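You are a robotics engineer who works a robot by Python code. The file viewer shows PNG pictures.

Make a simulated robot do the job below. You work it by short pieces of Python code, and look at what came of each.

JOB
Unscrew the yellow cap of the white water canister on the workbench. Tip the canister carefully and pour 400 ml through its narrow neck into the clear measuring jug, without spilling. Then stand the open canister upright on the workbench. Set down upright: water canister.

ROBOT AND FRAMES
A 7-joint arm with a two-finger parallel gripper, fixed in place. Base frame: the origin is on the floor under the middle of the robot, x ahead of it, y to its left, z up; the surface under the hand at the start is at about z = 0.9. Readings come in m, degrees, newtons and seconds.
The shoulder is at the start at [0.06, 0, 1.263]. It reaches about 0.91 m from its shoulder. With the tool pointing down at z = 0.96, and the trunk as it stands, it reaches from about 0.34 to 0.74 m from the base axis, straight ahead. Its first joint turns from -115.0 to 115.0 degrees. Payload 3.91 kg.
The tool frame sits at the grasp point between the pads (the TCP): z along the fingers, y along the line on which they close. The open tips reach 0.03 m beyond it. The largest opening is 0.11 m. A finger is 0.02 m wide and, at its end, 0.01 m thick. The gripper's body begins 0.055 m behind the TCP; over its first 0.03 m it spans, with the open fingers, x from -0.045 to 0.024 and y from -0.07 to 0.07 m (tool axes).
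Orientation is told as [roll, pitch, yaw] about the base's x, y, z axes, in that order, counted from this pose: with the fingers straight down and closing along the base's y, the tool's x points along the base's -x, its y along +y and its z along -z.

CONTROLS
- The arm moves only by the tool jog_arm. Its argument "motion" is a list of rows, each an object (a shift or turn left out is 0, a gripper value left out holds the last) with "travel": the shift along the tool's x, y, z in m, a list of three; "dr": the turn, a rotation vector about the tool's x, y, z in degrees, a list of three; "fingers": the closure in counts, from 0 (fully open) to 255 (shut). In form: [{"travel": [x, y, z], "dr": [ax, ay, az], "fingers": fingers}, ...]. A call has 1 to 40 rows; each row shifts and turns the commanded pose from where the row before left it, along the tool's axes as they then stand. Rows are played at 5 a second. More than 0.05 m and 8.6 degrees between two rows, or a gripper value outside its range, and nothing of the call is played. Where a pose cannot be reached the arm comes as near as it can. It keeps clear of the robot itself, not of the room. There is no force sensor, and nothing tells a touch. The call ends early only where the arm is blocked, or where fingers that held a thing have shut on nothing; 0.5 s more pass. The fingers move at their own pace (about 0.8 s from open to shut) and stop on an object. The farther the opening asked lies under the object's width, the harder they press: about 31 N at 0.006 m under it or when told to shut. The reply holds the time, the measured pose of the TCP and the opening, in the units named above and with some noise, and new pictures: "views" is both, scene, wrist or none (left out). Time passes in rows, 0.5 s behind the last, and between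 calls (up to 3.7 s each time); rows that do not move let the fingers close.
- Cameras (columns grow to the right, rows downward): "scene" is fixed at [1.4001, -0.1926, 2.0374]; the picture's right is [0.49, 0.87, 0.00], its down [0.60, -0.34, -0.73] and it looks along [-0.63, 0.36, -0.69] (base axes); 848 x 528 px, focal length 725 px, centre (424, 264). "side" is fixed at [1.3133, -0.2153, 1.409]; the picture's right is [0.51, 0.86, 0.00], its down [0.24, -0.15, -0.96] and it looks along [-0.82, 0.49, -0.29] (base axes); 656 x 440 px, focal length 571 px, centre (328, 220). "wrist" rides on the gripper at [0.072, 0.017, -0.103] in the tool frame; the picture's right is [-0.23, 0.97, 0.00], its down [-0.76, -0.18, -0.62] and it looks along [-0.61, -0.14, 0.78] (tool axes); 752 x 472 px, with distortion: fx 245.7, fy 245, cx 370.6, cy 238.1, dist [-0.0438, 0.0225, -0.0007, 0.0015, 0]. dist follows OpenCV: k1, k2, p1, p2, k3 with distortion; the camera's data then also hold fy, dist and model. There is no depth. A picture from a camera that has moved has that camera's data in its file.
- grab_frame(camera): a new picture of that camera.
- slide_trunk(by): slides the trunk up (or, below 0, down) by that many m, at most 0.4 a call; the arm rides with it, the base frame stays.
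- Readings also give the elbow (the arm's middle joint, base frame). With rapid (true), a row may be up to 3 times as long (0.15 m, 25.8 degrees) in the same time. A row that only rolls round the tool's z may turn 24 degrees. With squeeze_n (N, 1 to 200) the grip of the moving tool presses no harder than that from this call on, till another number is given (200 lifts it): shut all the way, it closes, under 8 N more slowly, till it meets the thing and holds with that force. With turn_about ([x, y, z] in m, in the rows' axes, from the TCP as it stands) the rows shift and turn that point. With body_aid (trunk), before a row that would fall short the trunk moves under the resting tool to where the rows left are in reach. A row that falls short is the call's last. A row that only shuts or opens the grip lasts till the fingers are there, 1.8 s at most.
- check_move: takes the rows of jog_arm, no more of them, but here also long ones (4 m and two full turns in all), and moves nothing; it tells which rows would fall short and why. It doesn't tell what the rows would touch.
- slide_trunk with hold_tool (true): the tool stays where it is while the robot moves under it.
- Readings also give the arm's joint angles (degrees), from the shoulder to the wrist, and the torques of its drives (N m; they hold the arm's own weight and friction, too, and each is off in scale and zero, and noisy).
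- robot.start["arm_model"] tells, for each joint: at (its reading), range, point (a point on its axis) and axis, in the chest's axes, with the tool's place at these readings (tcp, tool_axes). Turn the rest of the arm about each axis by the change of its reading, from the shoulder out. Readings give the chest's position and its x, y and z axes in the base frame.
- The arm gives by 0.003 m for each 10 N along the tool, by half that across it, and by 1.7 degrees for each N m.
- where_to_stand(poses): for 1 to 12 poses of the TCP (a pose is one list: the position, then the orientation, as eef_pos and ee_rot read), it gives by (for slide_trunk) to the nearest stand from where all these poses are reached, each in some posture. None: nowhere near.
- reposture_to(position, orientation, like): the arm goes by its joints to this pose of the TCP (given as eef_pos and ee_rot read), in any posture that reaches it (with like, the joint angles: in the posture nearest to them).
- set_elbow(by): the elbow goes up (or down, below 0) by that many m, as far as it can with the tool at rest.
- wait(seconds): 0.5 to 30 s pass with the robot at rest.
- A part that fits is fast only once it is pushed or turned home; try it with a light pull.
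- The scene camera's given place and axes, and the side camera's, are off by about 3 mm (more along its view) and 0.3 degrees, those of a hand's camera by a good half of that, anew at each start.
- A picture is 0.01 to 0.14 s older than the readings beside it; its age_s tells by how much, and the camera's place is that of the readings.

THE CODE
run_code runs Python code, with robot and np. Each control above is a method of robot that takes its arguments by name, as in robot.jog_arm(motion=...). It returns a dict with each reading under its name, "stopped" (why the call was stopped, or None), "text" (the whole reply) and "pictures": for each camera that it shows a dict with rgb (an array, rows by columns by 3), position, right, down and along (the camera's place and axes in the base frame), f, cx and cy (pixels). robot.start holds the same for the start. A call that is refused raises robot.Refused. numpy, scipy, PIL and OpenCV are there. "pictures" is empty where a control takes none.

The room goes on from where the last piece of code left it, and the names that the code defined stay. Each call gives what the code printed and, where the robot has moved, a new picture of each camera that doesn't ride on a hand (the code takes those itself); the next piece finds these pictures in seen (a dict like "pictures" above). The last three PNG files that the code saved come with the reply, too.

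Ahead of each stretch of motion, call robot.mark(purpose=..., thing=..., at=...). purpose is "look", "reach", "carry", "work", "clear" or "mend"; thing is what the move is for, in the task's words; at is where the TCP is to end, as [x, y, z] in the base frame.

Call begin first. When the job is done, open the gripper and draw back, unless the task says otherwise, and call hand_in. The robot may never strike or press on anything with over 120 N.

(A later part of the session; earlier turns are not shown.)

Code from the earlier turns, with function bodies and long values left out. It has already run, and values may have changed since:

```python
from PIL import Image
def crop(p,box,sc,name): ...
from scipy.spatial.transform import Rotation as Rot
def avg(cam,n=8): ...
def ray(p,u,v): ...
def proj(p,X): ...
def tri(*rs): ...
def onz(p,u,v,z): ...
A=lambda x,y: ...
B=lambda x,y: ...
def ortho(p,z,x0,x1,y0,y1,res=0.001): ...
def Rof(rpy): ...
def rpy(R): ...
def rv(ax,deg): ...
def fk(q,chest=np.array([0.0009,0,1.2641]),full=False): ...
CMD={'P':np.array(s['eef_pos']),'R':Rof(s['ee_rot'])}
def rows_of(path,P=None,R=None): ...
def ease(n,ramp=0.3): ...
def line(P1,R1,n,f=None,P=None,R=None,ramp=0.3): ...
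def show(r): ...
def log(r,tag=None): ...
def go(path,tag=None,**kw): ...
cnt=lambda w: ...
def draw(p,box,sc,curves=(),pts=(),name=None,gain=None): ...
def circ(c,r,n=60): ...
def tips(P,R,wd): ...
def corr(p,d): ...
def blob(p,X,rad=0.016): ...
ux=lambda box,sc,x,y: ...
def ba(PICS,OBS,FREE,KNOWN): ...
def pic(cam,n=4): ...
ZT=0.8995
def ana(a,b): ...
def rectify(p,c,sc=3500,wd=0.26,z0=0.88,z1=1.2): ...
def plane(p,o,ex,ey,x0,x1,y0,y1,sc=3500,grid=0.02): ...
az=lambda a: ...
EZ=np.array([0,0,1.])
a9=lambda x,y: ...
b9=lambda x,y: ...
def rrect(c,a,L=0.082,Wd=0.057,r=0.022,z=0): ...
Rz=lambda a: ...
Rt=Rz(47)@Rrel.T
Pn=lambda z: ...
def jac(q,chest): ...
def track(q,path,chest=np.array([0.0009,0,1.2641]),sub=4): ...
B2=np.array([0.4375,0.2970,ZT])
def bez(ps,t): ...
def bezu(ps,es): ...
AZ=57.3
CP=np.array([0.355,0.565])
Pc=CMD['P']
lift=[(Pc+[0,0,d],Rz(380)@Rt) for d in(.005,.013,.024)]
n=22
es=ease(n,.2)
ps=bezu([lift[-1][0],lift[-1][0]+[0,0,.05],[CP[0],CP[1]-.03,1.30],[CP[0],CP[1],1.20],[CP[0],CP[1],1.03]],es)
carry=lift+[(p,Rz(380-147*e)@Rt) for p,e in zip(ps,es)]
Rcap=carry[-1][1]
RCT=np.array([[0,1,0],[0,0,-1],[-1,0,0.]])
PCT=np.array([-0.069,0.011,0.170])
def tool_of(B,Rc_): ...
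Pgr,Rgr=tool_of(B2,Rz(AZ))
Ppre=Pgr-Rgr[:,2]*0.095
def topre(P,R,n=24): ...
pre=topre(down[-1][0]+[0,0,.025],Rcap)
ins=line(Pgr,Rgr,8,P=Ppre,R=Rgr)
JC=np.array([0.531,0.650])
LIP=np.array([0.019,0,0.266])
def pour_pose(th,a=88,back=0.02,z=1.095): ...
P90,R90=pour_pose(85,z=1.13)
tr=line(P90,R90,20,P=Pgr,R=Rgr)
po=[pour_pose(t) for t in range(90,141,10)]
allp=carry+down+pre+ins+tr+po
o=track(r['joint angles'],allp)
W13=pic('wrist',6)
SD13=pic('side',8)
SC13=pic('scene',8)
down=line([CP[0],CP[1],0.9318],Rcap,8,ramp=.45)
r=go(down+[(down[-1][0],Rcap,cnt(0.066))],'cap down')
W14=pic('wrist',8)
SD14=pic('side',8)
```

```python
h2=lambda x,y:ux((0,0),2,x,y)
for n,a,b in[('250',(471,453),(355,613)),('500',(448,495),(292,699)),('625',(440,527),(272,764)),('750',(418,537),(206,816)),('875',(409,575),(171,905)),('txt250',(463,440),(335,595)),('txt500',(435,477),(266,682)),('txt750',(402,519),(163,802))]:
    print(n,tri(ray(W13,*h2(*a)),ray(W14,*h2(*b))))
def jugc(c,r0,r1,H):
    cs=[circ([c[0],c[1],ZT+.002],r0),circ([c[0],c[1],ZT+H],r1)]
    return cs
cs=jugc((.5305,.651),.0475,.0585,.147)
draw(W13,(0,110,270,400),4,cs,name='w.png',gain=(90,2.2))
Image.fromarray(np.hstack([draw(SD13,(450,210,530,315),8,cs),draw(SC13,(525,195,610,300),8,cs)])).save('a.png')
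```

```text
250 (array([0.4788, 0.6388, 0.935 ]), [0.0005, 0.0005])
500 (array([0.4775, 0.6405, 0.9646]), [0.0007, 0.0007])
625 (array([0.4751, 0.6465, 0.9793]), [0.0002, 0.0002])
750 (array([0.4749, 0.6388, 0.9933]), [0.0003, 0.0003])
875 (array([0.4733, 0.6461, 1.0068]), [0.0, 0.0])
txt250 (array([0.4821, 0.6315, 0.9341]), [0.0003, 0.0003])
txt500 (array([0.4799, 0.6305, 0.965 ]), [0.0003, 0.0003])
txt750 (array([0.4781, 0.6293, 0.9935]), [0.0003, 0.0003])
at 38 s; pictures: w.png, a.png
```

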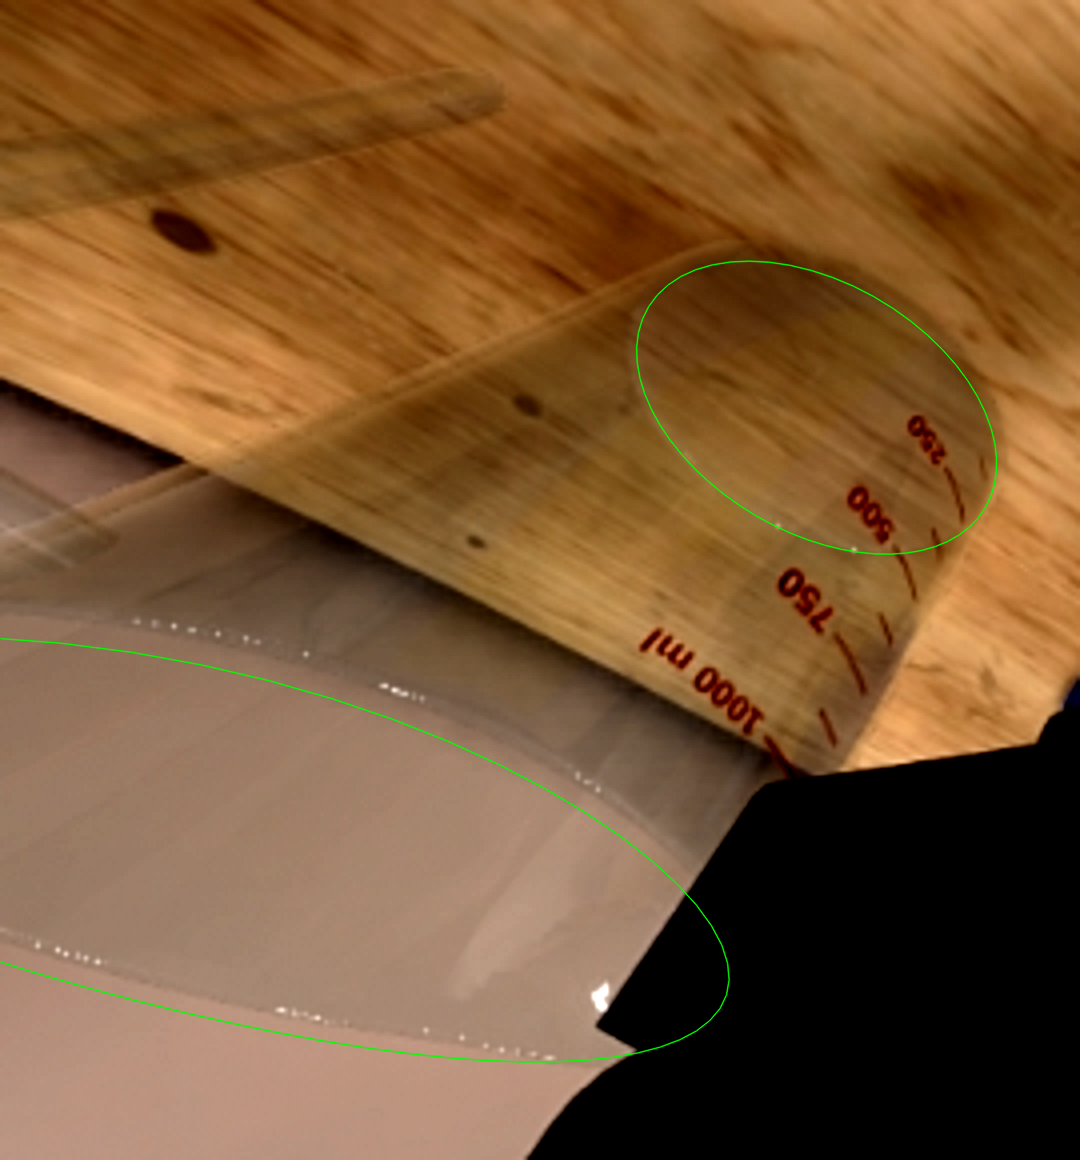

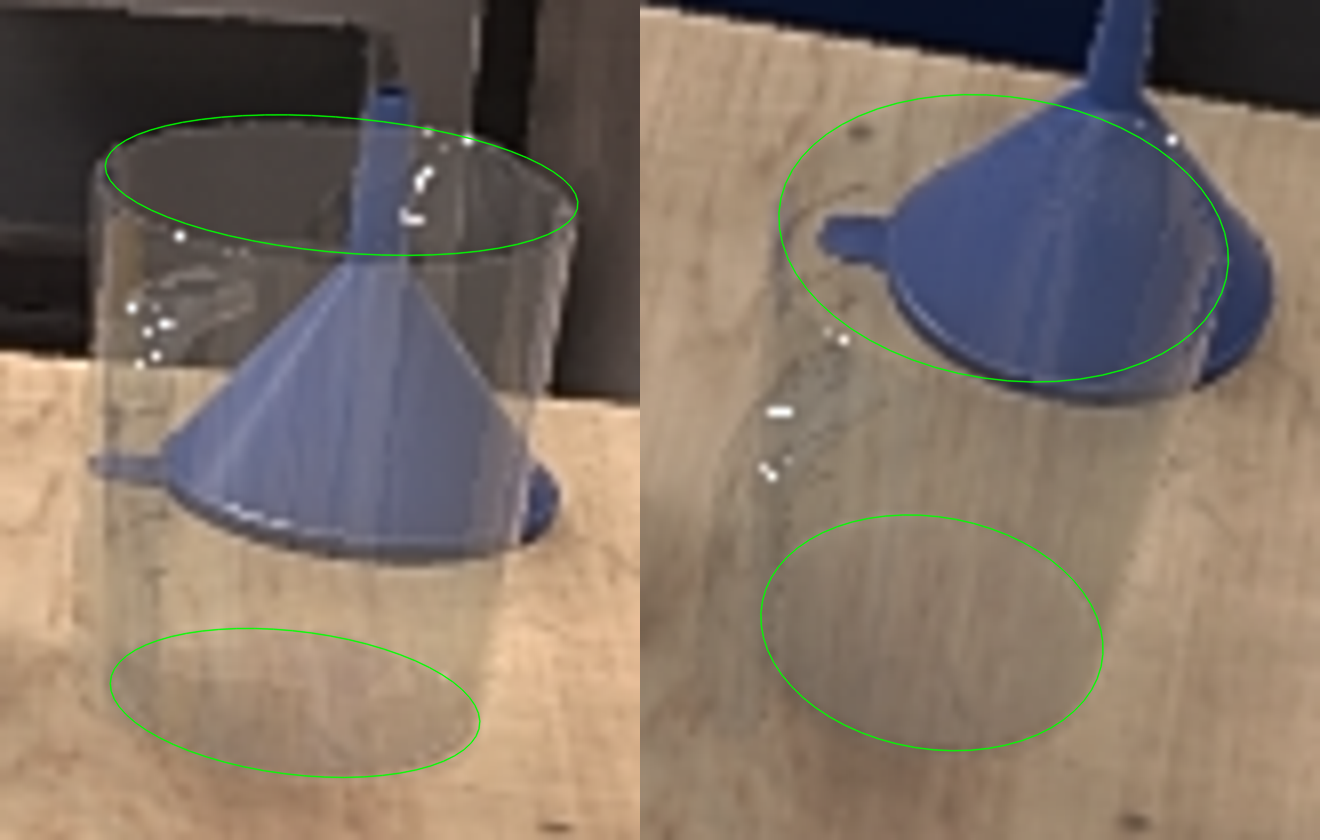

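```python
JC=np.array([0.530,0.650])
def sm(x): x=np.clip(x,0,1);return x*x*(3-2*x)
Pc=CMD['P'];rise=[(Pc+[0,0,d],Rcap) for d in(.008,.022,.04)]
def topre2(P,R,n,lag):
    es=ease(n,.2);ps=bezu([P,P+[0,0,.10],Ppre-Rgr[:,2]*.02+[0,.05,.01],Ppre],es)
    out=[]
    dR=Rot.from_matrix(Rof([0,0,108]).T@R).as_rotvec()
    for p,e in zip(ps,es):
        y=108+(AZ-90-108)*(1-(1-e)**lag);pt=-90*e**lag
        out.append((p,Rof([0,pt,y])@Rot.from_rotvec(dR*(1-e)).as_matrix(),cnt(0.038)))
    return out
for lag in(1,1.4,1.8):
    pre=topre2(rise[-1][0],Rcap,30,lag)
    assert np.allclose(pre[-1][1],Rgr,atol=1e-6)
    o=track(r['joint angles'],rise+pre+ins+tr+po[:4]);Q=np.array([x[0] for x in o])
    print(lag,'min',Q.min(0).round(),'max',Q.max(0).round(),'grip',Q[len(rise+pre+ins)-1].round(),'end',Q[-1].round(),'maxdr',max(np.linalg.norm(x['dr']) for x in rows_of(rise+pre)))
```

```text
1 min [-137.   48.  -93.   57.  -42.  -28.  -24.] max [-43. 124.  34. 129.  56.  57.  80.] grip [-124.  124.  -82.  117.   45.   41.   76.] end [-92.  91. -83.  57. -12.  38. -19.] maxdr 7.0044525689302155
1.4 min [-128.   47.  -76.   57.  -51.   -1.  -24.] max [-46. 104.  34. 119.   2.  57. 116.] grip [-118.  104.  -67.  117.    1.   31.  116.] end [-88.  80. -56.  57. -51.  46.   0.] maxdr 8.101210657435674
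1.8 min [-121.   47.  -64.   57.  -64.   16.  -24.] max [-48.  95.  34. 117. -19.  57. 138.] grip [-113.   95.  -59.  117.  -23.   33.  138.] end [-85.  76. -46.  57. -63.  50.   4.] maxdr 9.425093954426577
at 38 s; pictures: none, as the robot has not moved
```

```python
def topre3(P,R,n,k):
    es=ease(n,.2);ps=bezu([P,P+[0,0,.10],Ppre-Rgr[:,2]*.02+[0,.05,.01],Ppre],es)
    w_=Rot.from_matrix(Rgr@R.T).as_rotvec()
    return [(p,rv(az(150),-k*np.sin(np.pi*e)+1e-9)@Rot.from_rotvec(w_*e).as_matrix()@R,cnt(0.038)) for p,e in zip(ps,es)]
Ppre=Pgr-Rgr[:,2]*0.09
ins=line(Pgr,Rgr,8,P=Ppre,R=Rgr)
for k in(0,5,10,15,20):
    pre=topre3(rise[-1][0],Rcap,25,k)
    o=track(r['joint angles'],rise+pre+ins+tr+po[:4]);Q=np.array([x[0] for x in o])
    print(k,'min',Q.min(0).round(),'max',Q.max(0).round(),'grip',Q[len(rise+pre+ins)-1].round(),'end',Q[-1].round(),'maxdr',max(np.linalg.norm(x['dr']) for x in rows_of(rise+pre)))
# hand and canister point models, for clearances
def box(x,y,z,n=5): return np.array(np.meshgrid(np.linspace(*x,n),np.linspace(*y,n),np.linspace(*z,n))).reshape(3,-1).T
HAND=np.vstack([box((-.011,.011),(-.035,.035),(-.055,.03)),box((-.045,.03),(-.07,.07),(-.12,-.055)),box((.04,.12),(-.015,.05),(-.15,-.085))])
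def clear_box(path,B,a):
    m=[]
    for it in path:
        X=((HAND@it[1].T+it[0])-B)@Rz(a);d=np.maximum(np.abs(X-[0,0,.128])-[.082,.058,.128],0);m.append((np.linalg.norm(d,axis=1).min(),X[:,2].min()))
    return np.array(m).round(3)
print(clear_box(topre3(rise[-1][0],Rcap,25,10),B2,AZ).T)
```

```text
0 min [-123.   53.  -63.   57.  -72.    1.  -24.] max [-48.  94.  34. 118. -23.  57. 141.] grip [-113.   94.  -58.  117.  -27.   34.  141.] end [-85.  76. -45.  57. -64.  51.   5.] maxdr 7.653288904032289
5 min [-128.   54.  -71.   57.  -67.   -7.  -24.] max [-48. 101.  34. 118.  -8.  57. 126.] grip [-116.  101.  -64.  117.  -10.   31.  126.] end [-87.  78. -52.  57. -57.  48.   2.] maxdr 8.145905869446045
10 min [-130.   54.  -76.   57.  -64.  -12.  -24.] max [-48. 105.  34. 119.   2.  57. 115.] grip [-118.  105.  -67.  117.    1.   31.  115.] end [-88.  80. -57.  57. -51.  45.   0.] maxdr 8.666912314695198
15 min [-132.   56.  -79.   57.  -64.  -16.  -24.] max [-48. 108.  34. 119.  10.  57. 108.] grip [-119.  108.  -70.  117.   10.   31.  107.] end [-89.  81. -61.  57. -45.  44.  -2.] maxdr 9.211492319435006
20 min [-133.   56.  -82.   57.  -62.  -20.  -24.] max [-48. 110.  34. 120.  17.  57. 102.] grip [-120.  110.  -72.  117.   17.   32.  101.] end [-90.  83. -65.  57. -40.  42.  -4.] maxdr 9.775706994587264
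[[0.066 0.065 0.066 0.069 0.077 0.086 0.093 0.085 0.084 0.085 0.08  0.073
  0.067 0.062 0.056 0.051 0.045 0.04  0.034 0.029 0.024 0.021 0.017 0.014
  0.013]
 [0.043 0.047 0.053 0.061 0.071 0.08  0.088 0.096 0.102 0.108 0.11  0.1
  0.092 0.084 0.077 0.071 0.066 0.062 0.059 0.056 0.053 0.052 0.051 0.05
  0.05 ]]
at 38 s; pictures: none, as the robot has not moved
```

```python
for k in(-5,-10,-15,-20,-25,-30):
    pre=topre3(rise[-1][0],Rcap,25,k)
    o=track(r['joint angles'],rise+pre+ins+tr+po[:4]);Q=np.array([x[0] for x in o])
    print(k,'min',Q.min(0).round(),'max',Q.max(0).round(),'grip',Q[len(rise+pre+ins)-1].round(),'end',Q[-1].round(),'maxdr',max(np.linalg.norm(x['dr']) for x in rows_of(rise+pre)),clear_box(pre,B2,AZ).min(0))
```

```text
-5 min [-115.   52.  -51.   57.  -78.   18.  -24.] max [-48.  85.  34. 117. -39.  57. 159.] grip [-106.   85.  -49.  117.  -46.   42.  159.] end [-82.  73. -37.  57. -71.  55.   7.] maxdr 8.145905869446043 [0.013 0.043]
-10 min [-110.   51.  -46.   57.  -80.   26.  -24.] max [-48.  82.  34. 117. -42.  59. 165.] grip [-103.   82.  -44.  117.  -53.   46.  165.] end [-81.  73. -34.  57. -74.  56.   7.] maxdr 8.666912314695196 [0.013 0.043]
-15 min [-107.   51.  -43.   57.  -82.   33.  -24.] max [-48.  80.  34. 117. -42.  61. 168.] grip [-100.   80.  -41.  117.  -56.   49.  168.] end [-81.  72. -33.  57. -76.  57.   8.] maxdr 9.211492319435004 [0.013 0.044]
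-20 min [-105.   51.  -41.   57.  -84.   38.  -24.] max [-48.  79.  34. 117. -42.  63. 170.] grip [-98.  78. -39. 117. -59.  52. 170.] end [-80.  72. -31.  57. -77.  58.   8.] maxdr 9.775706994587258 [0.013 0.044]
-25 min [-104.   51.  -39.   57.  -85.   44.  -24.] max [-48.  79.  34. 117. -42.  65. 171.] grip [-97.  77. -37. 117. -61.  54. 171.] end [-80.  72. -30.  57. -79.  58.   8.] maxdr 10.356347729549485 [0.013 0.044]
-30 min [-102.   52.  -37.   57.  -86.   48.  -24.] max [-48.  79.  34. 117. -41.  66. 172.] grip [-95.  76. -35. 117. -62.  56. 172.] end [-79.  71. -29.  57. -80.  59.   8.] maxdr 10.950801962750196 [0.013 0.044]
at 38 s; pictures: none, as the robot has not moved
```

```python
pre=topre3(rise[-1][0],Rcap,27,-9.5)
print(robot.check_move(motion=rows_of(rise+pre+ins))['text'])
robot.mark(purpose='reach',thing='water canister handle',at=[float(x) for x in Pgr])
r=go(rise+pre,'pre grip')
W15=pic('wrist',6);SD15=pic('side',8);SC15=pic('scene',8)
def can_curves(B,Rc_):
    cs=[]
    a=np.linspace(0,2*np.pi,30)
    for z in(.14,.17,.195): cs.append(np.stack([-.069+.0115*np.cos(a),.0115*np.sin(a),0*a+z],1))
    cs.append(np.stack([.02*np.cos(a),.02*np.sin(a),0*a+.255],1))
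    for y in(.056,-.056):
        cs.append(np.array([[-.027,y,.14],[-.0255,y,.21]]))
        cs.append(np.array([[-.066,y,.02],[.066,y,.02],[.066,y,.1],[-.066,y,.1],[-.066,y,.02]]))
    return [c@Rc_.T+B for c in cs]
draw(W15,(130,0,630,330),3,can_curves(B2,Rz(AZ))+tips(Pgr,Rgr,.038),name='w.png');
```

```text
every row is in reach
t 44.4 stopped None pos [0.3162, 0.2915, 1.0707] rot [74.9, -89.7, -107.4] w 0.0375
  err [ 0.001  -0.002   0.0012] [ 0.29 -0.09  0.2 ] q [-100.4, 71.8, -27.0, 112.9, -54.1, 67.5, 167.6] tau [0.46, -13.83, -2.77, -0.71, -0.32, 1.59, 0.08] chest z 1.2644 elbow [0.009, 0.3741, 1.3541]
at 44 s; pictures: scene, side, w.png
```

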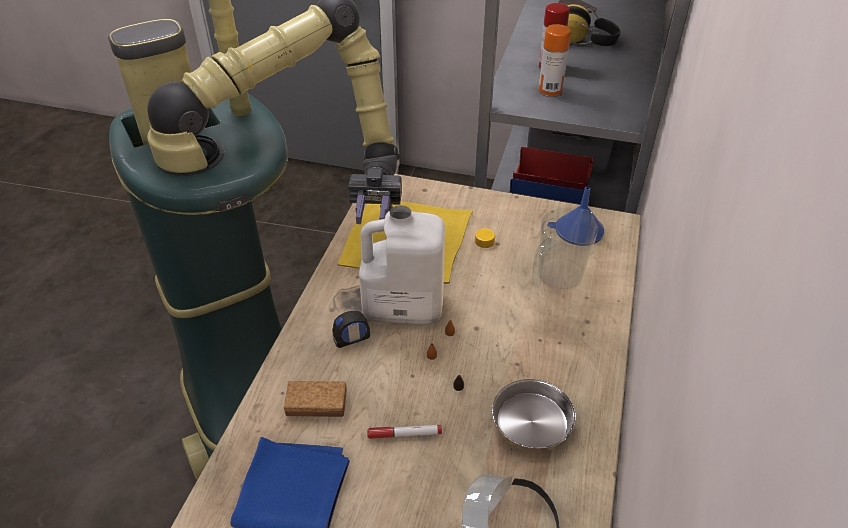

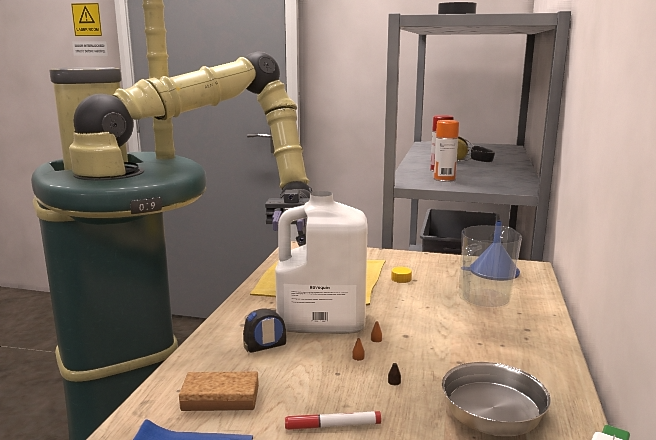

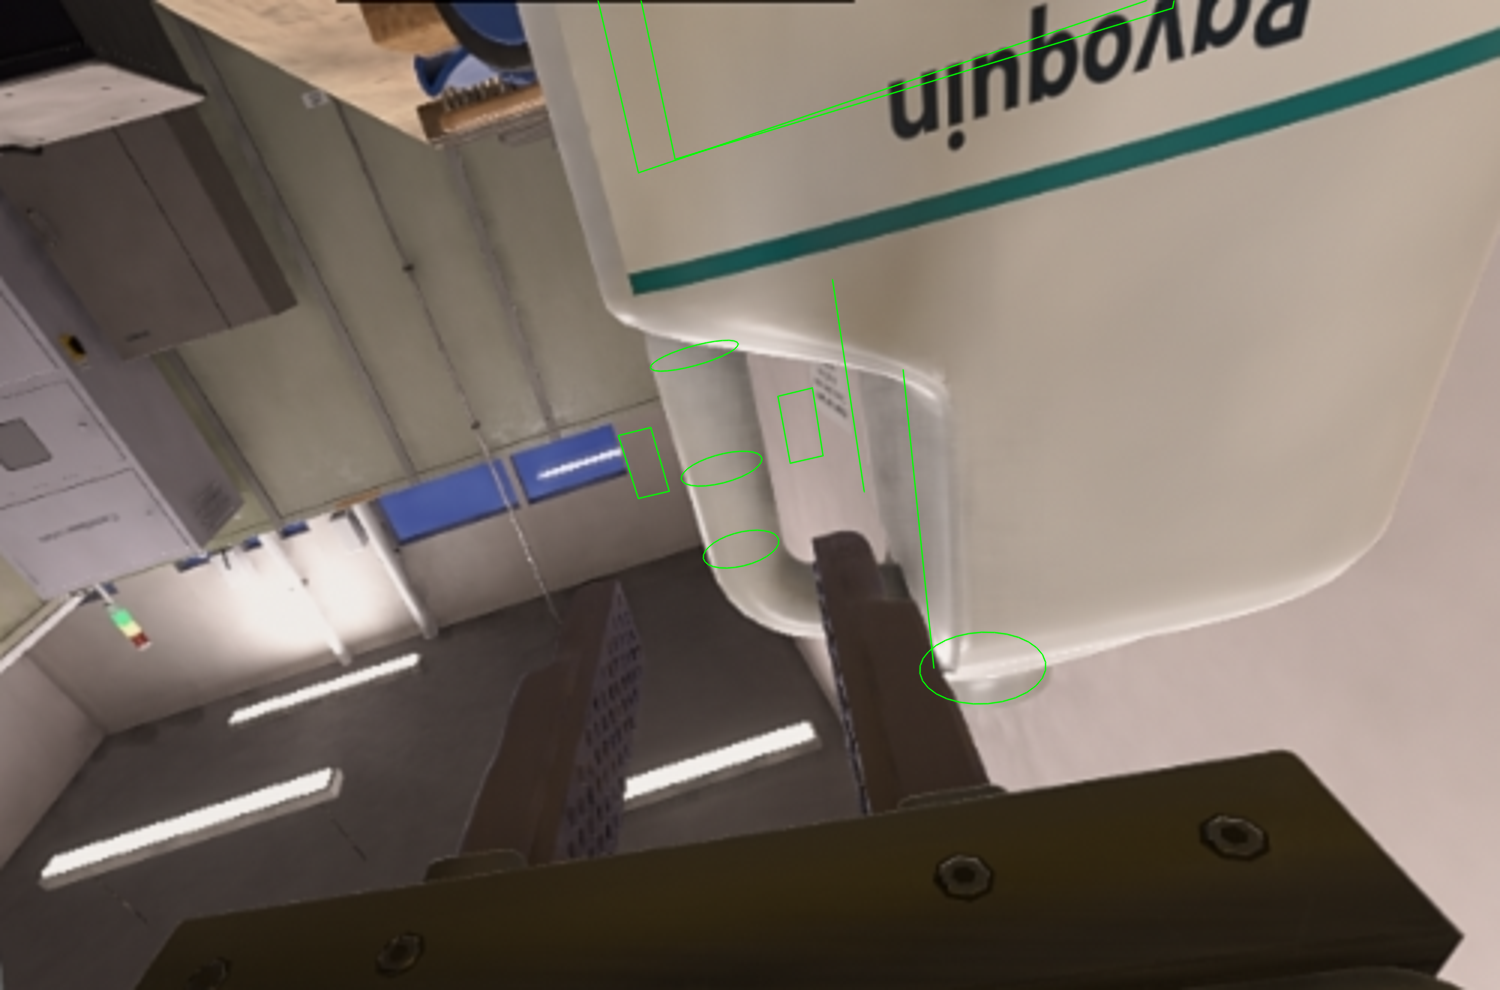

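```python
PCT=np.array([-0.068,0.011,0.170])
Pgr,Rgr=tool_of(B2,Rz(AZ))
ins=line(Pgr,Rgr,9,ramp=.4)
print(robot.check_move(motion=rows_of(ins))['text'])
r=go(ins+[(Pgr,Rgr,None),(Pgr,Rgr,255)],'grip handle')
W16=pic('wrist',6);SD16=pic('side',6);SC16=pic('scene',6)
draw(W16,(0,0,752,472),2,can_curves(B2,Rz(AZ))[:4],name='w.png')
Image.fromarray(np.hstack([ana(draw(SD15,(240,150,400,360),4),draw(SD16,(240,150,400,360),4)),draw(SC16,(330,165,460,333),5)])).save('b.png')
```

```text
every row is in reach
t 47.1 stopped None pos [0.3926, 0.2457, 1.071] rot [55.7, -89.9, -88.2] w 0.024
  err [ 0.0011 -0.      0.0015] [0.1 0.  0.2] q [-95.4, 75.6, -35.1, 117.1, -62.6, 55.7, 172.5] tau [1.17, -14.26, -3.62, 0.39, 0.15, 2.04, 0.08] chest z 1.2646 elbow [0.0462, 0.385, 1.3324]
at 47 s; pictures: scene, side, w.png, b.png
```

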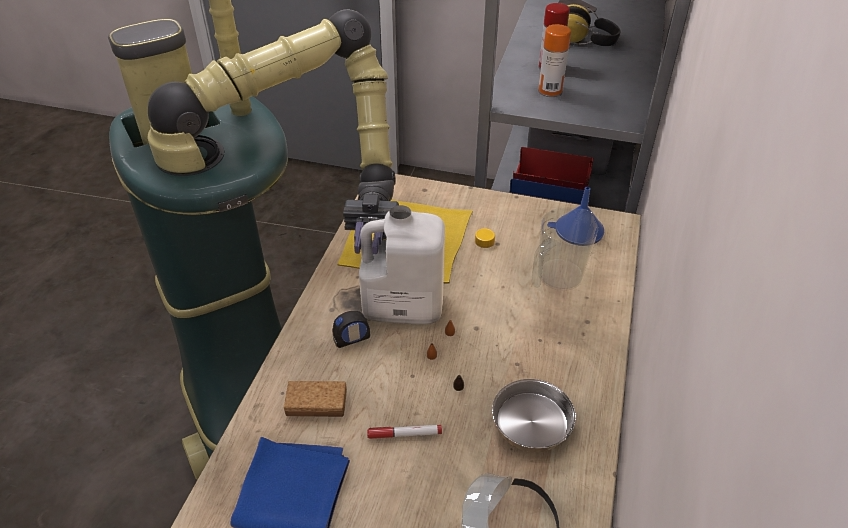

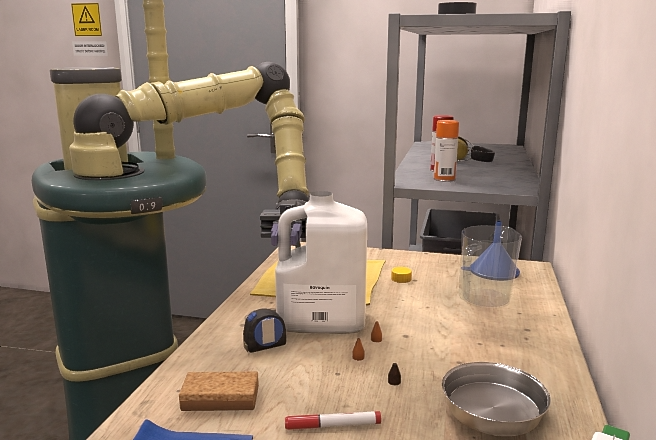

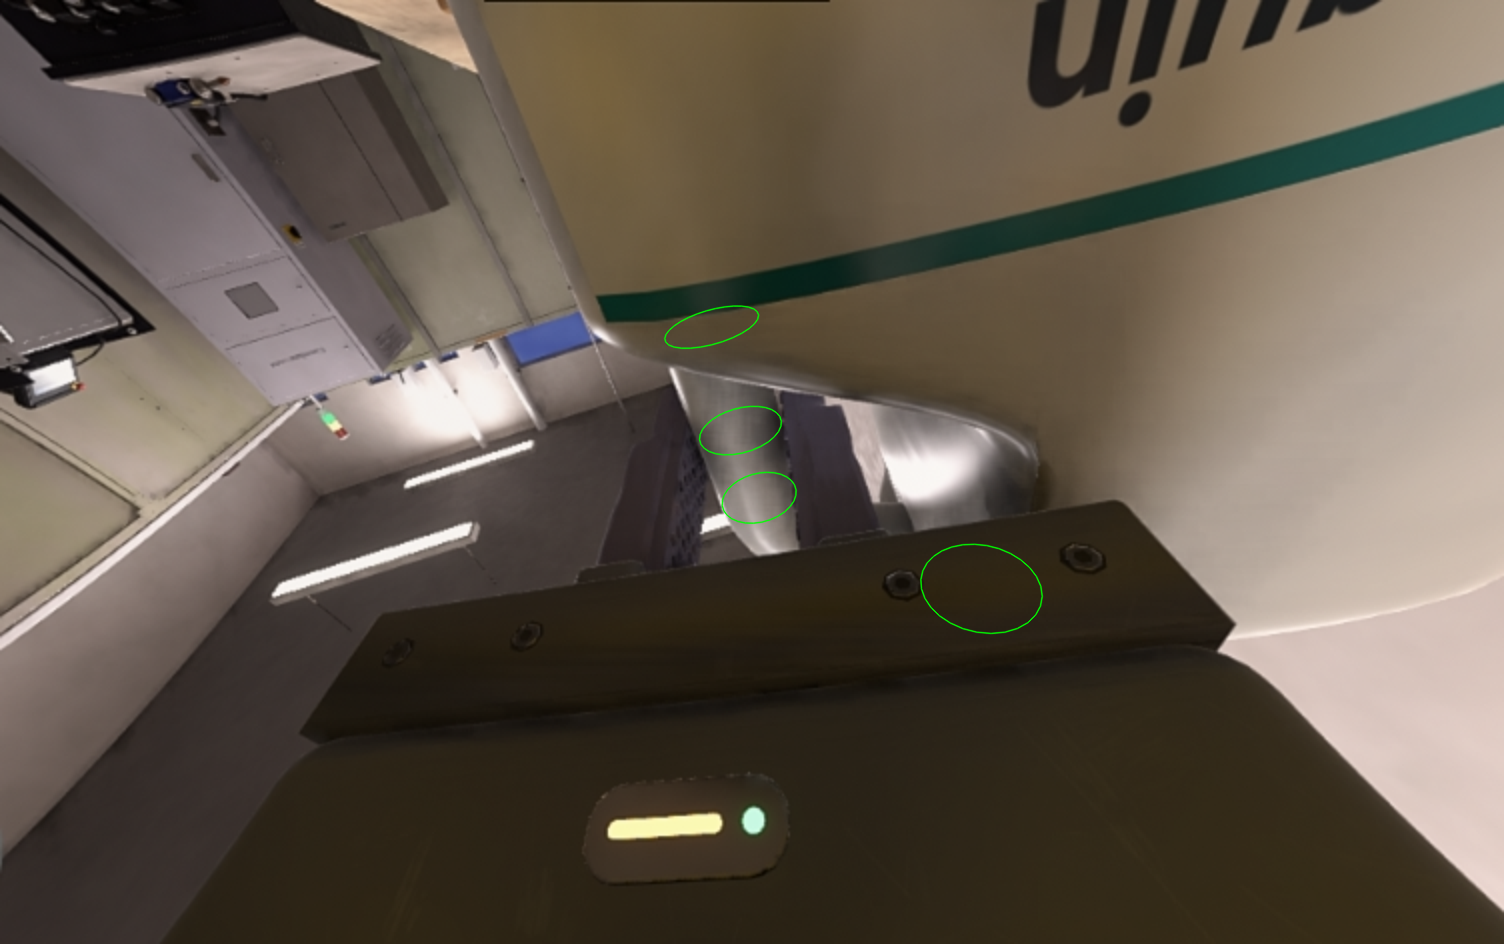

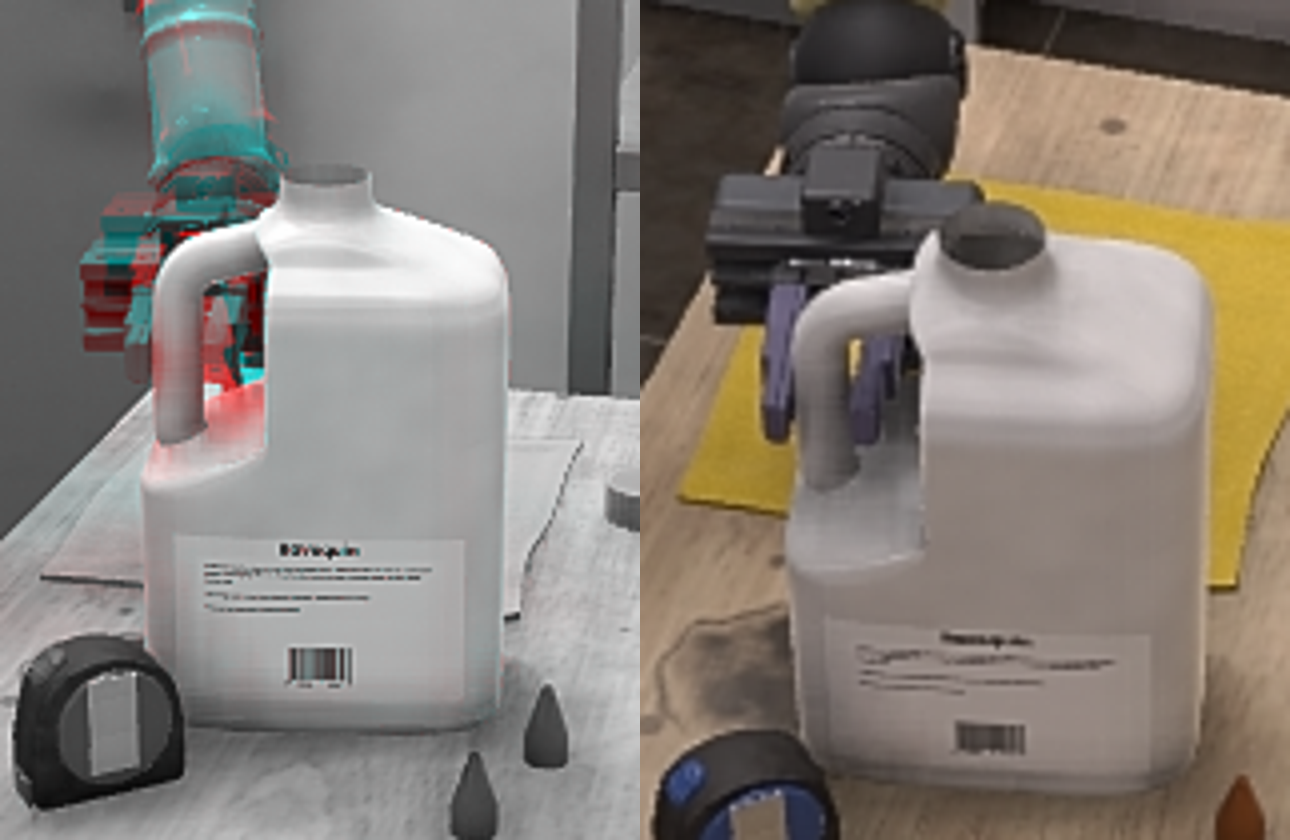

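```python
robot.mark(purpose='carry',thing='water canister',at=[0.516,0.53,1.2])
lf=line(Pgr+[0,0,.07],Rgr,9,ramp=.5)
print(robot.check_move(motion=rows_of(lf))['text'])
r=go(lf,'lifted')
W17=pic('wrist',6);SD17=pic('side',6);SC17=pic('scene',6)
Image.fromarray(ana(draw(W16,(200,0,752,400),2),draw(W17,(200,0,752,400),2))).save('w.png')
def can_of(P,R,slip=0,d=(0,0,0)):
    Rc_=R@RCT.T@rv([0,1,0],slip+1e-9);return P-Rc_@(PCT+d),Rc_
cs=can_curves(*can_of(np.array(r['eef_pos']),Rof(r['ee_rot'])))
Image.fromarray(np.hstack([draw(SD17,(240,130,400,340),4,cs[:4]+cs[6:]),draw(SC17,(330,155,460,323),5,cs[:4]+cs[6:])])).save('b.png')
```

```text
every row is in reach
t 49.4 stopped None pos [0.3901, 0.2455, 1.139] rot [-28.8, -89.8, -3.7] w 0.024
  err [-0.0014 -0.0002 -0.0005] [0.01 0.2  0.2 ] q [-97.9, 66.1, -39.8, 122.7, -65.5, 55.7, 168.0] tau [1.3, -14.54, -6.07, -1.98, -0.24, 4.08, 0.73] chest z 1.2646 elbow [0.0344, 0.3688, 1.3962]
at 49 s; pictures: scene, side, w.png, b.png
```

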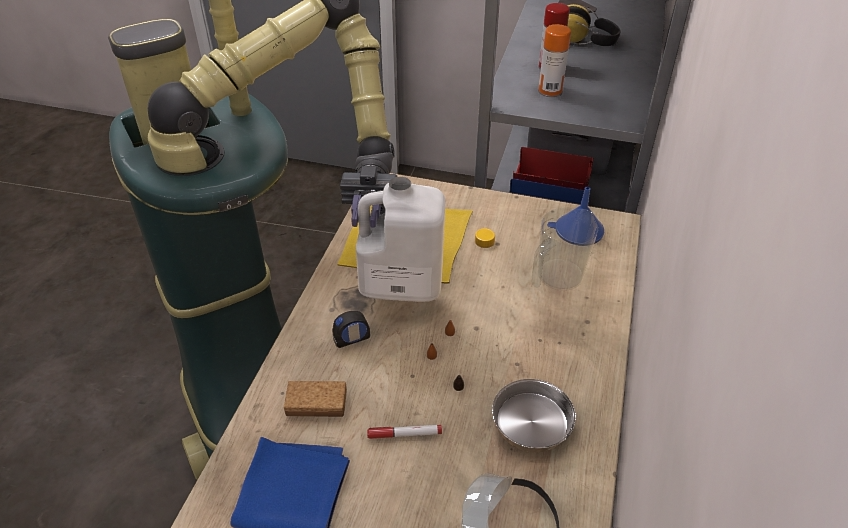

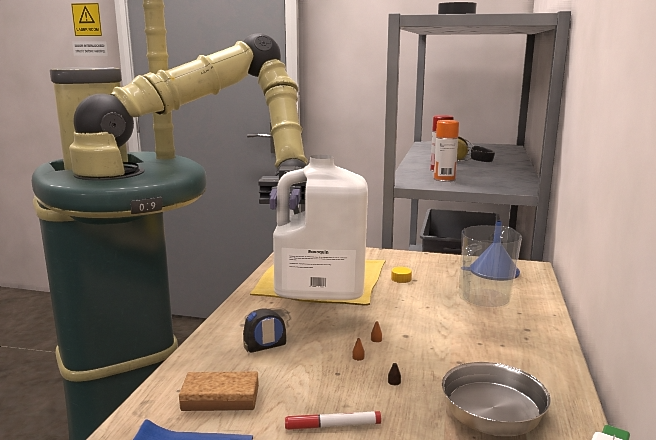

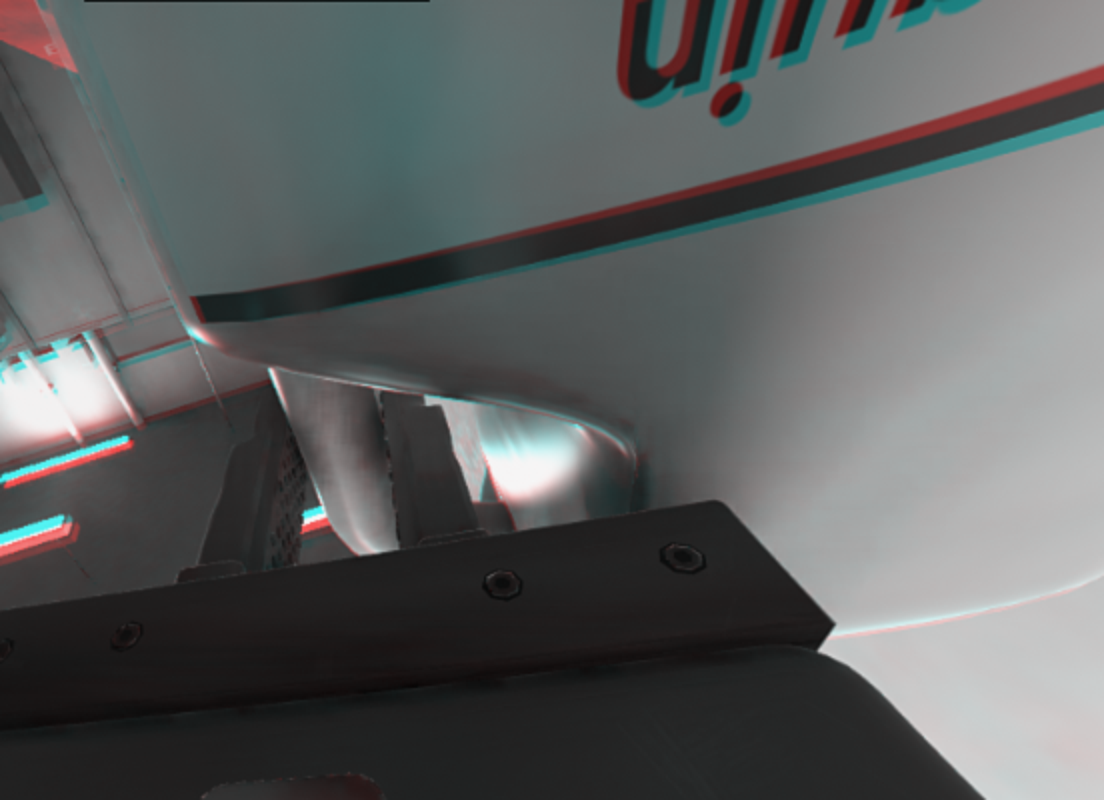

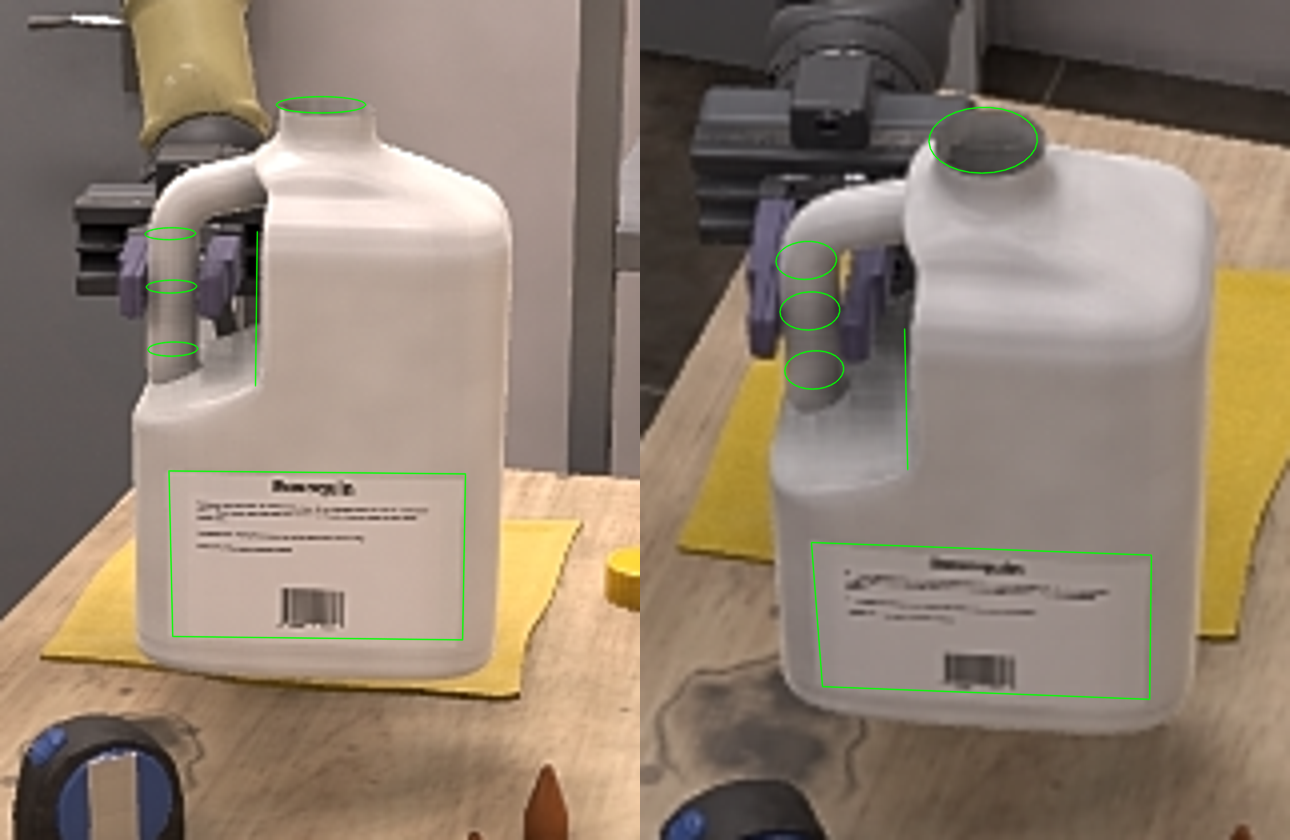

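```python
from scipy.spatial import cKDTree
def half(z):
    return np.interp(z,[0,.012,.2,.213,.223,.24,.243,.255],[.07,.081,.081,.079,.071,.024,.0205,.0205]),np.interp(z,[0,.012,.2,.213,.223,.24,.243,.255],[.046,.057,.057,.055,.05,.024,.0205,.0205]),np.interp(z,[0,.215,.24],[5,5,2])
def inside(X,t=0):
    a,b,n=half(X[:,2]);m=(np.abs(X[:,0]/(a-t))**n+np.abs(X[:,1]/(b-t))**n<=1)&(X[:,2]>=t)&(X[:,2]<=.255)
    return m&~((X[:,0]<-.024)&(X[:,2]>.132))
g=0.002;G=np.array(np.meshgrid(np.arange(-.083,.084,g),np.arange(-.059,.06,g),np.arange(.001,.256,g))).reshape(3,-1).T
G=G+np.random.default_rng(0).uniform(-g/2,g/2,G.shape)
CAV=G[inside(G,.0015)];SURF=G[inside(G)&~inside(G,.002)][::3]
LIP=np.array([.0195,0,.255]);print('capacity',len(CAV)*g**3*1e6)
def Vof(th,h=0):
    up=rv([0,1,0],th)[2];return ((CAV-LIP)@up<h).sum()*g**3*1e6
JP=[circ([JC[0],JC[1],ZT+h],.049+.012*h/.146,120) for h in np.arange(0,.148,.004)]
hd=az(-74)
for rr,z in[(.06,1.033),(.07,1.034),(.08,1.034),(.09,1.030),(.096,1.02)]+[(.098,z) for z in np.arange(.93,1.02,.005)]:
    for sy in(-.008,0,.008): JP.append(np.array([[JC[0],JC[1],z+.005]])+hd*(rr+.003)+az(16)*sy)
JT=cKDTree(np.vstack(JP))
PCT=np.array([-0.069,0.011,0.1705])
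def can_at(th,a,back,z):
    Rc_=Rz(a)@rv([0,1,0],th+1e-9);L=np.array([JC[0],JC[1],z])-az(a)*back;return L-Rc_@LIP,Rc_
def clr(B,Rc_):
    X=SURF@Rc_.T+B;return JT.query(X)[0].min(),X[:,2].min()
ZL={}
for th in list(range(60,136,5)):
    for z in np.arange(1.06,1.3,.002):
        c,zm=clr(*can_at(th,86,.02,z))
        if c>=.014:break
    ZL[th]=z;print(th,'V',round(Vof(th)),'ml/mm',round((Vof(th,.004)-Vof(th))/4,1),'lip z',round(z,3),'lowest',round(zm,3))
```

```text
capacity 3248.48
60 V 3079 ml/mm 11.7 lip z 1.162 lowest 0.988
65 V 2925 ml/mm 17.9 lip z 1.152 lowest 0.994
70 V 2654 ml/mm 25.5 lip z 1.142 lowest 1.002
75 V 2324 ml/mm 26.6 lip z 1.134 lowest 1.012
80 V 2003 ml/mm 26.2 lip z 1.128 lowest 1.026
85 V 1690 ml/mm 26.0 lip z 1.122 lowest 1.04
90 V 1383 ml/mm 25.8 lip z 1.118 lowest 1.057
95 V 1077 ml/mm 25.7 lip z 1.112 lowest 1.056
100 V 770 ml/mm 25.5 lip z 1.106 lowest 1.055
105 V 488 ml/mm 22.3 lip z 1.1 lowest 1.054
110 V 317 ml/mm 16.3 lip z 1.094 lowest 1.053
115 V 213 ml/mm 12.5 lip z 1.09 lowest 1.054
120 V 144 ml/mm 9.8 lip z 1.084 lowest 1.054
125 V 95 ml/mm 8.0 lip z 1.078 lowest 1.054
130 V 58 ml/mm 6.5 lip z 1.072 lowest 1.053
135 V 31 ml/mm 5.1 lip z 1.068 lowest 1.055
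at 49 s; pictures: none, as the robot has not moved
```

```python
zl=lambda th:float(np.interp(th,list(ZL),list(ZL.values())))+0.001
PA={'a':86,'back':0.02,'off':np.zeros(3)}
def pp(th):
    B,Rc_=can_at(th,PA['a'],PA['back'],zl(th));return tool_of(B+PA['off'],Rc_)
P75,R75=pp(75)
def transit(Pa,aa,tha,Pb,ab,thb,n,ctrl):
    es=ease(n,.4);ps=bezu([Pa]+ctrl+[Pb],es)
    return [(p,Rz(aa+(ab-aa)*e)@rv([0,1,0],tha+(thb-tha)*e+1e-9)@RCT) for p,e in zip(ps,es)]
tr=transit(CMD['P'],AZ,0,P75,86,75,28,[(CMD['P']+P75)/2+[0,0,.035]])
print(P75);print(np.array([clr(*can_of(*x)) for x in tr]).round(3).T)
po=[pp(t) for t in range(80,126,5)]
print(robot.check_move(motion=rows_of(tr+po))['text'])
o=track(r['joint angles'],tr+po);print(o[len(tr)-1][0].round(),o[-4][0].round())
Pm,Rm=np.array(r['eef_pos']),Rof(r['ee_rot'])
def wrist_at(P,R):
    q=dict(W17);M=R@Rm.T;q['position']=P+M@(W17['position']-Pm)
    for k in('right','down','along'):q[k]=M@W17[k]
    return q
rj=lambda z:0.0475+0.0115*(z-ZT)/.146
lev=lambda z:circ([JC[0],JC[1],z],rj(z),120)
Image.fromarray(np.hstack([draw(wrist_at(*pp(t)),(500,220,752,472),2,[lev(z) for z in(.902,.953,1.045)]) for t in(90,100,108)])).save('w.png')
```

```text
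[0.5103 0.5265 1.1986]
[[0.193 0.192 0.19  0.188 0.184 0.18  0.175 0.168 0.16  0.15  0.138 0.125
  0.112 0.099 0.086 0.074 0.063 0.053 0.044 0.037 0.032 0.027 0.023 0.021
  0.019 0.017 0.017 0.016]
 [0.969 0.968 0.968 0.967 0.966 0.964 0.963 0.962 0.961 0.961 0.961 0.962
  0.964 0.967 0.97  0.974 0.978 0.983 0.988 0.992 0.997 1.001 1.004 1.007
  1.01  1.012 1.013 1.013]]
every row is in reach
[-84.  68. -34.  77. -83.  56.  68.] [-80.  72. -29.  58. -78.  61.  19.]
at 49 s; pictures: scene, side, w.png
```

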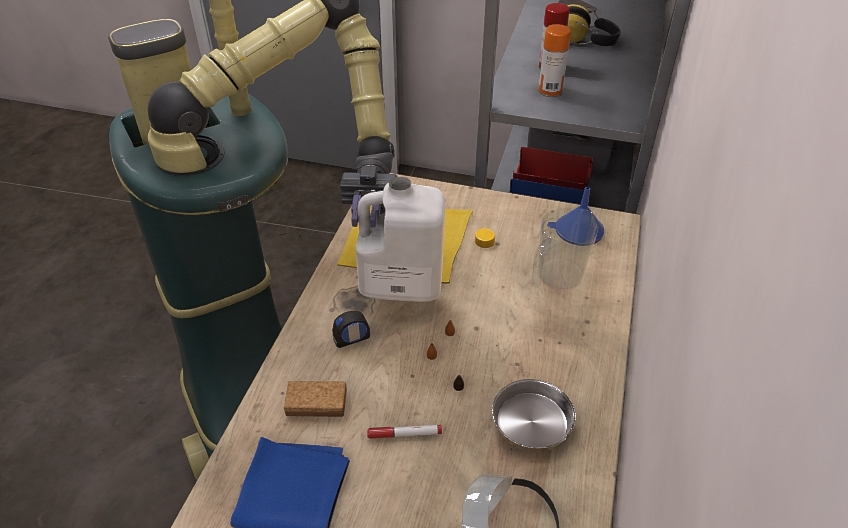

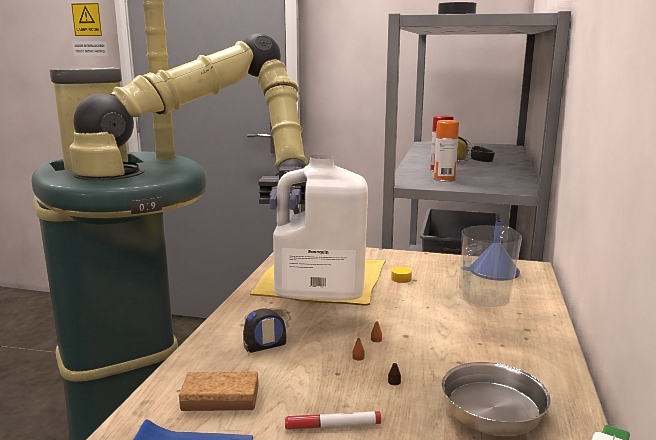

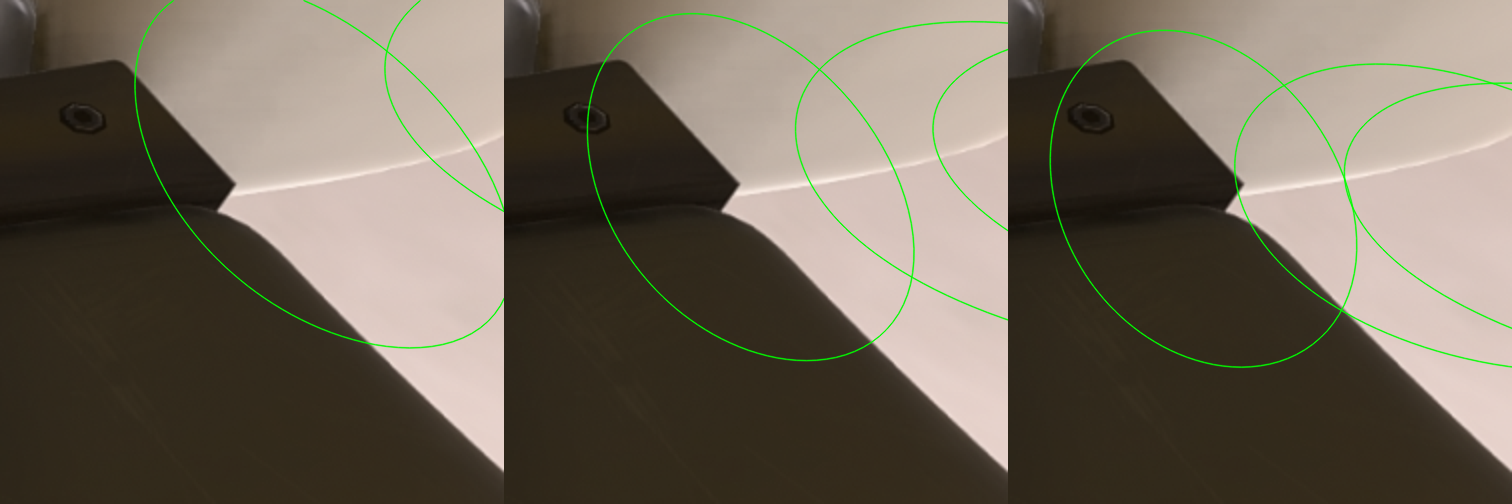

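```python
tr=transit(CMD['P'],AZ,0,P75,86,75,30,[(CMD['P']+P75)/2+[0,0,.05]])
robot.mark(purpose='carry',thing='water canister',at=[float(x) for x in P75])
r=go(tr,'tilt 75')
W18=pic('wrist',4);SD18=pic('side',6);SC18=pic('scene',6)
Image.fromarray(ana(draw(W16,(200,0,752,472),2),draw(W18,(200,0,752,472),2))).save('w.png')
cs=can_curves(*can_of(np.array(r['eef_pos']),Rof(r['ee_rot'])))
Image.fromarray(np.hstack([draw(SD18,(340,110,540,320),3.7,cs[3:4]+cs[6:]),draw(SC18,(420,110,620,320),3.7,cs[3:4]+cs[6:])])).save('b.png')
```

```text
t 56.4 stopped None pos [0.5104, 0.5265, 1.2002] rot [-90.0, -15.1, 86.3] w 0.024
  err [ 0.0001 -0.      0.0016] [ 0.1  -0.01  0.3 ] q [-84.4, 67.3, -34.9, 77.7, -83.4, 54.9, 68.6] tau [0.68, -21.15, -5.89, -9.39, -2.0, 3.28, -0.56] chest z 1.2642 elbow [0.1166, 0.3657, 1.3842]
at 56 s; pictures: scene, side, w.png, b.png
```

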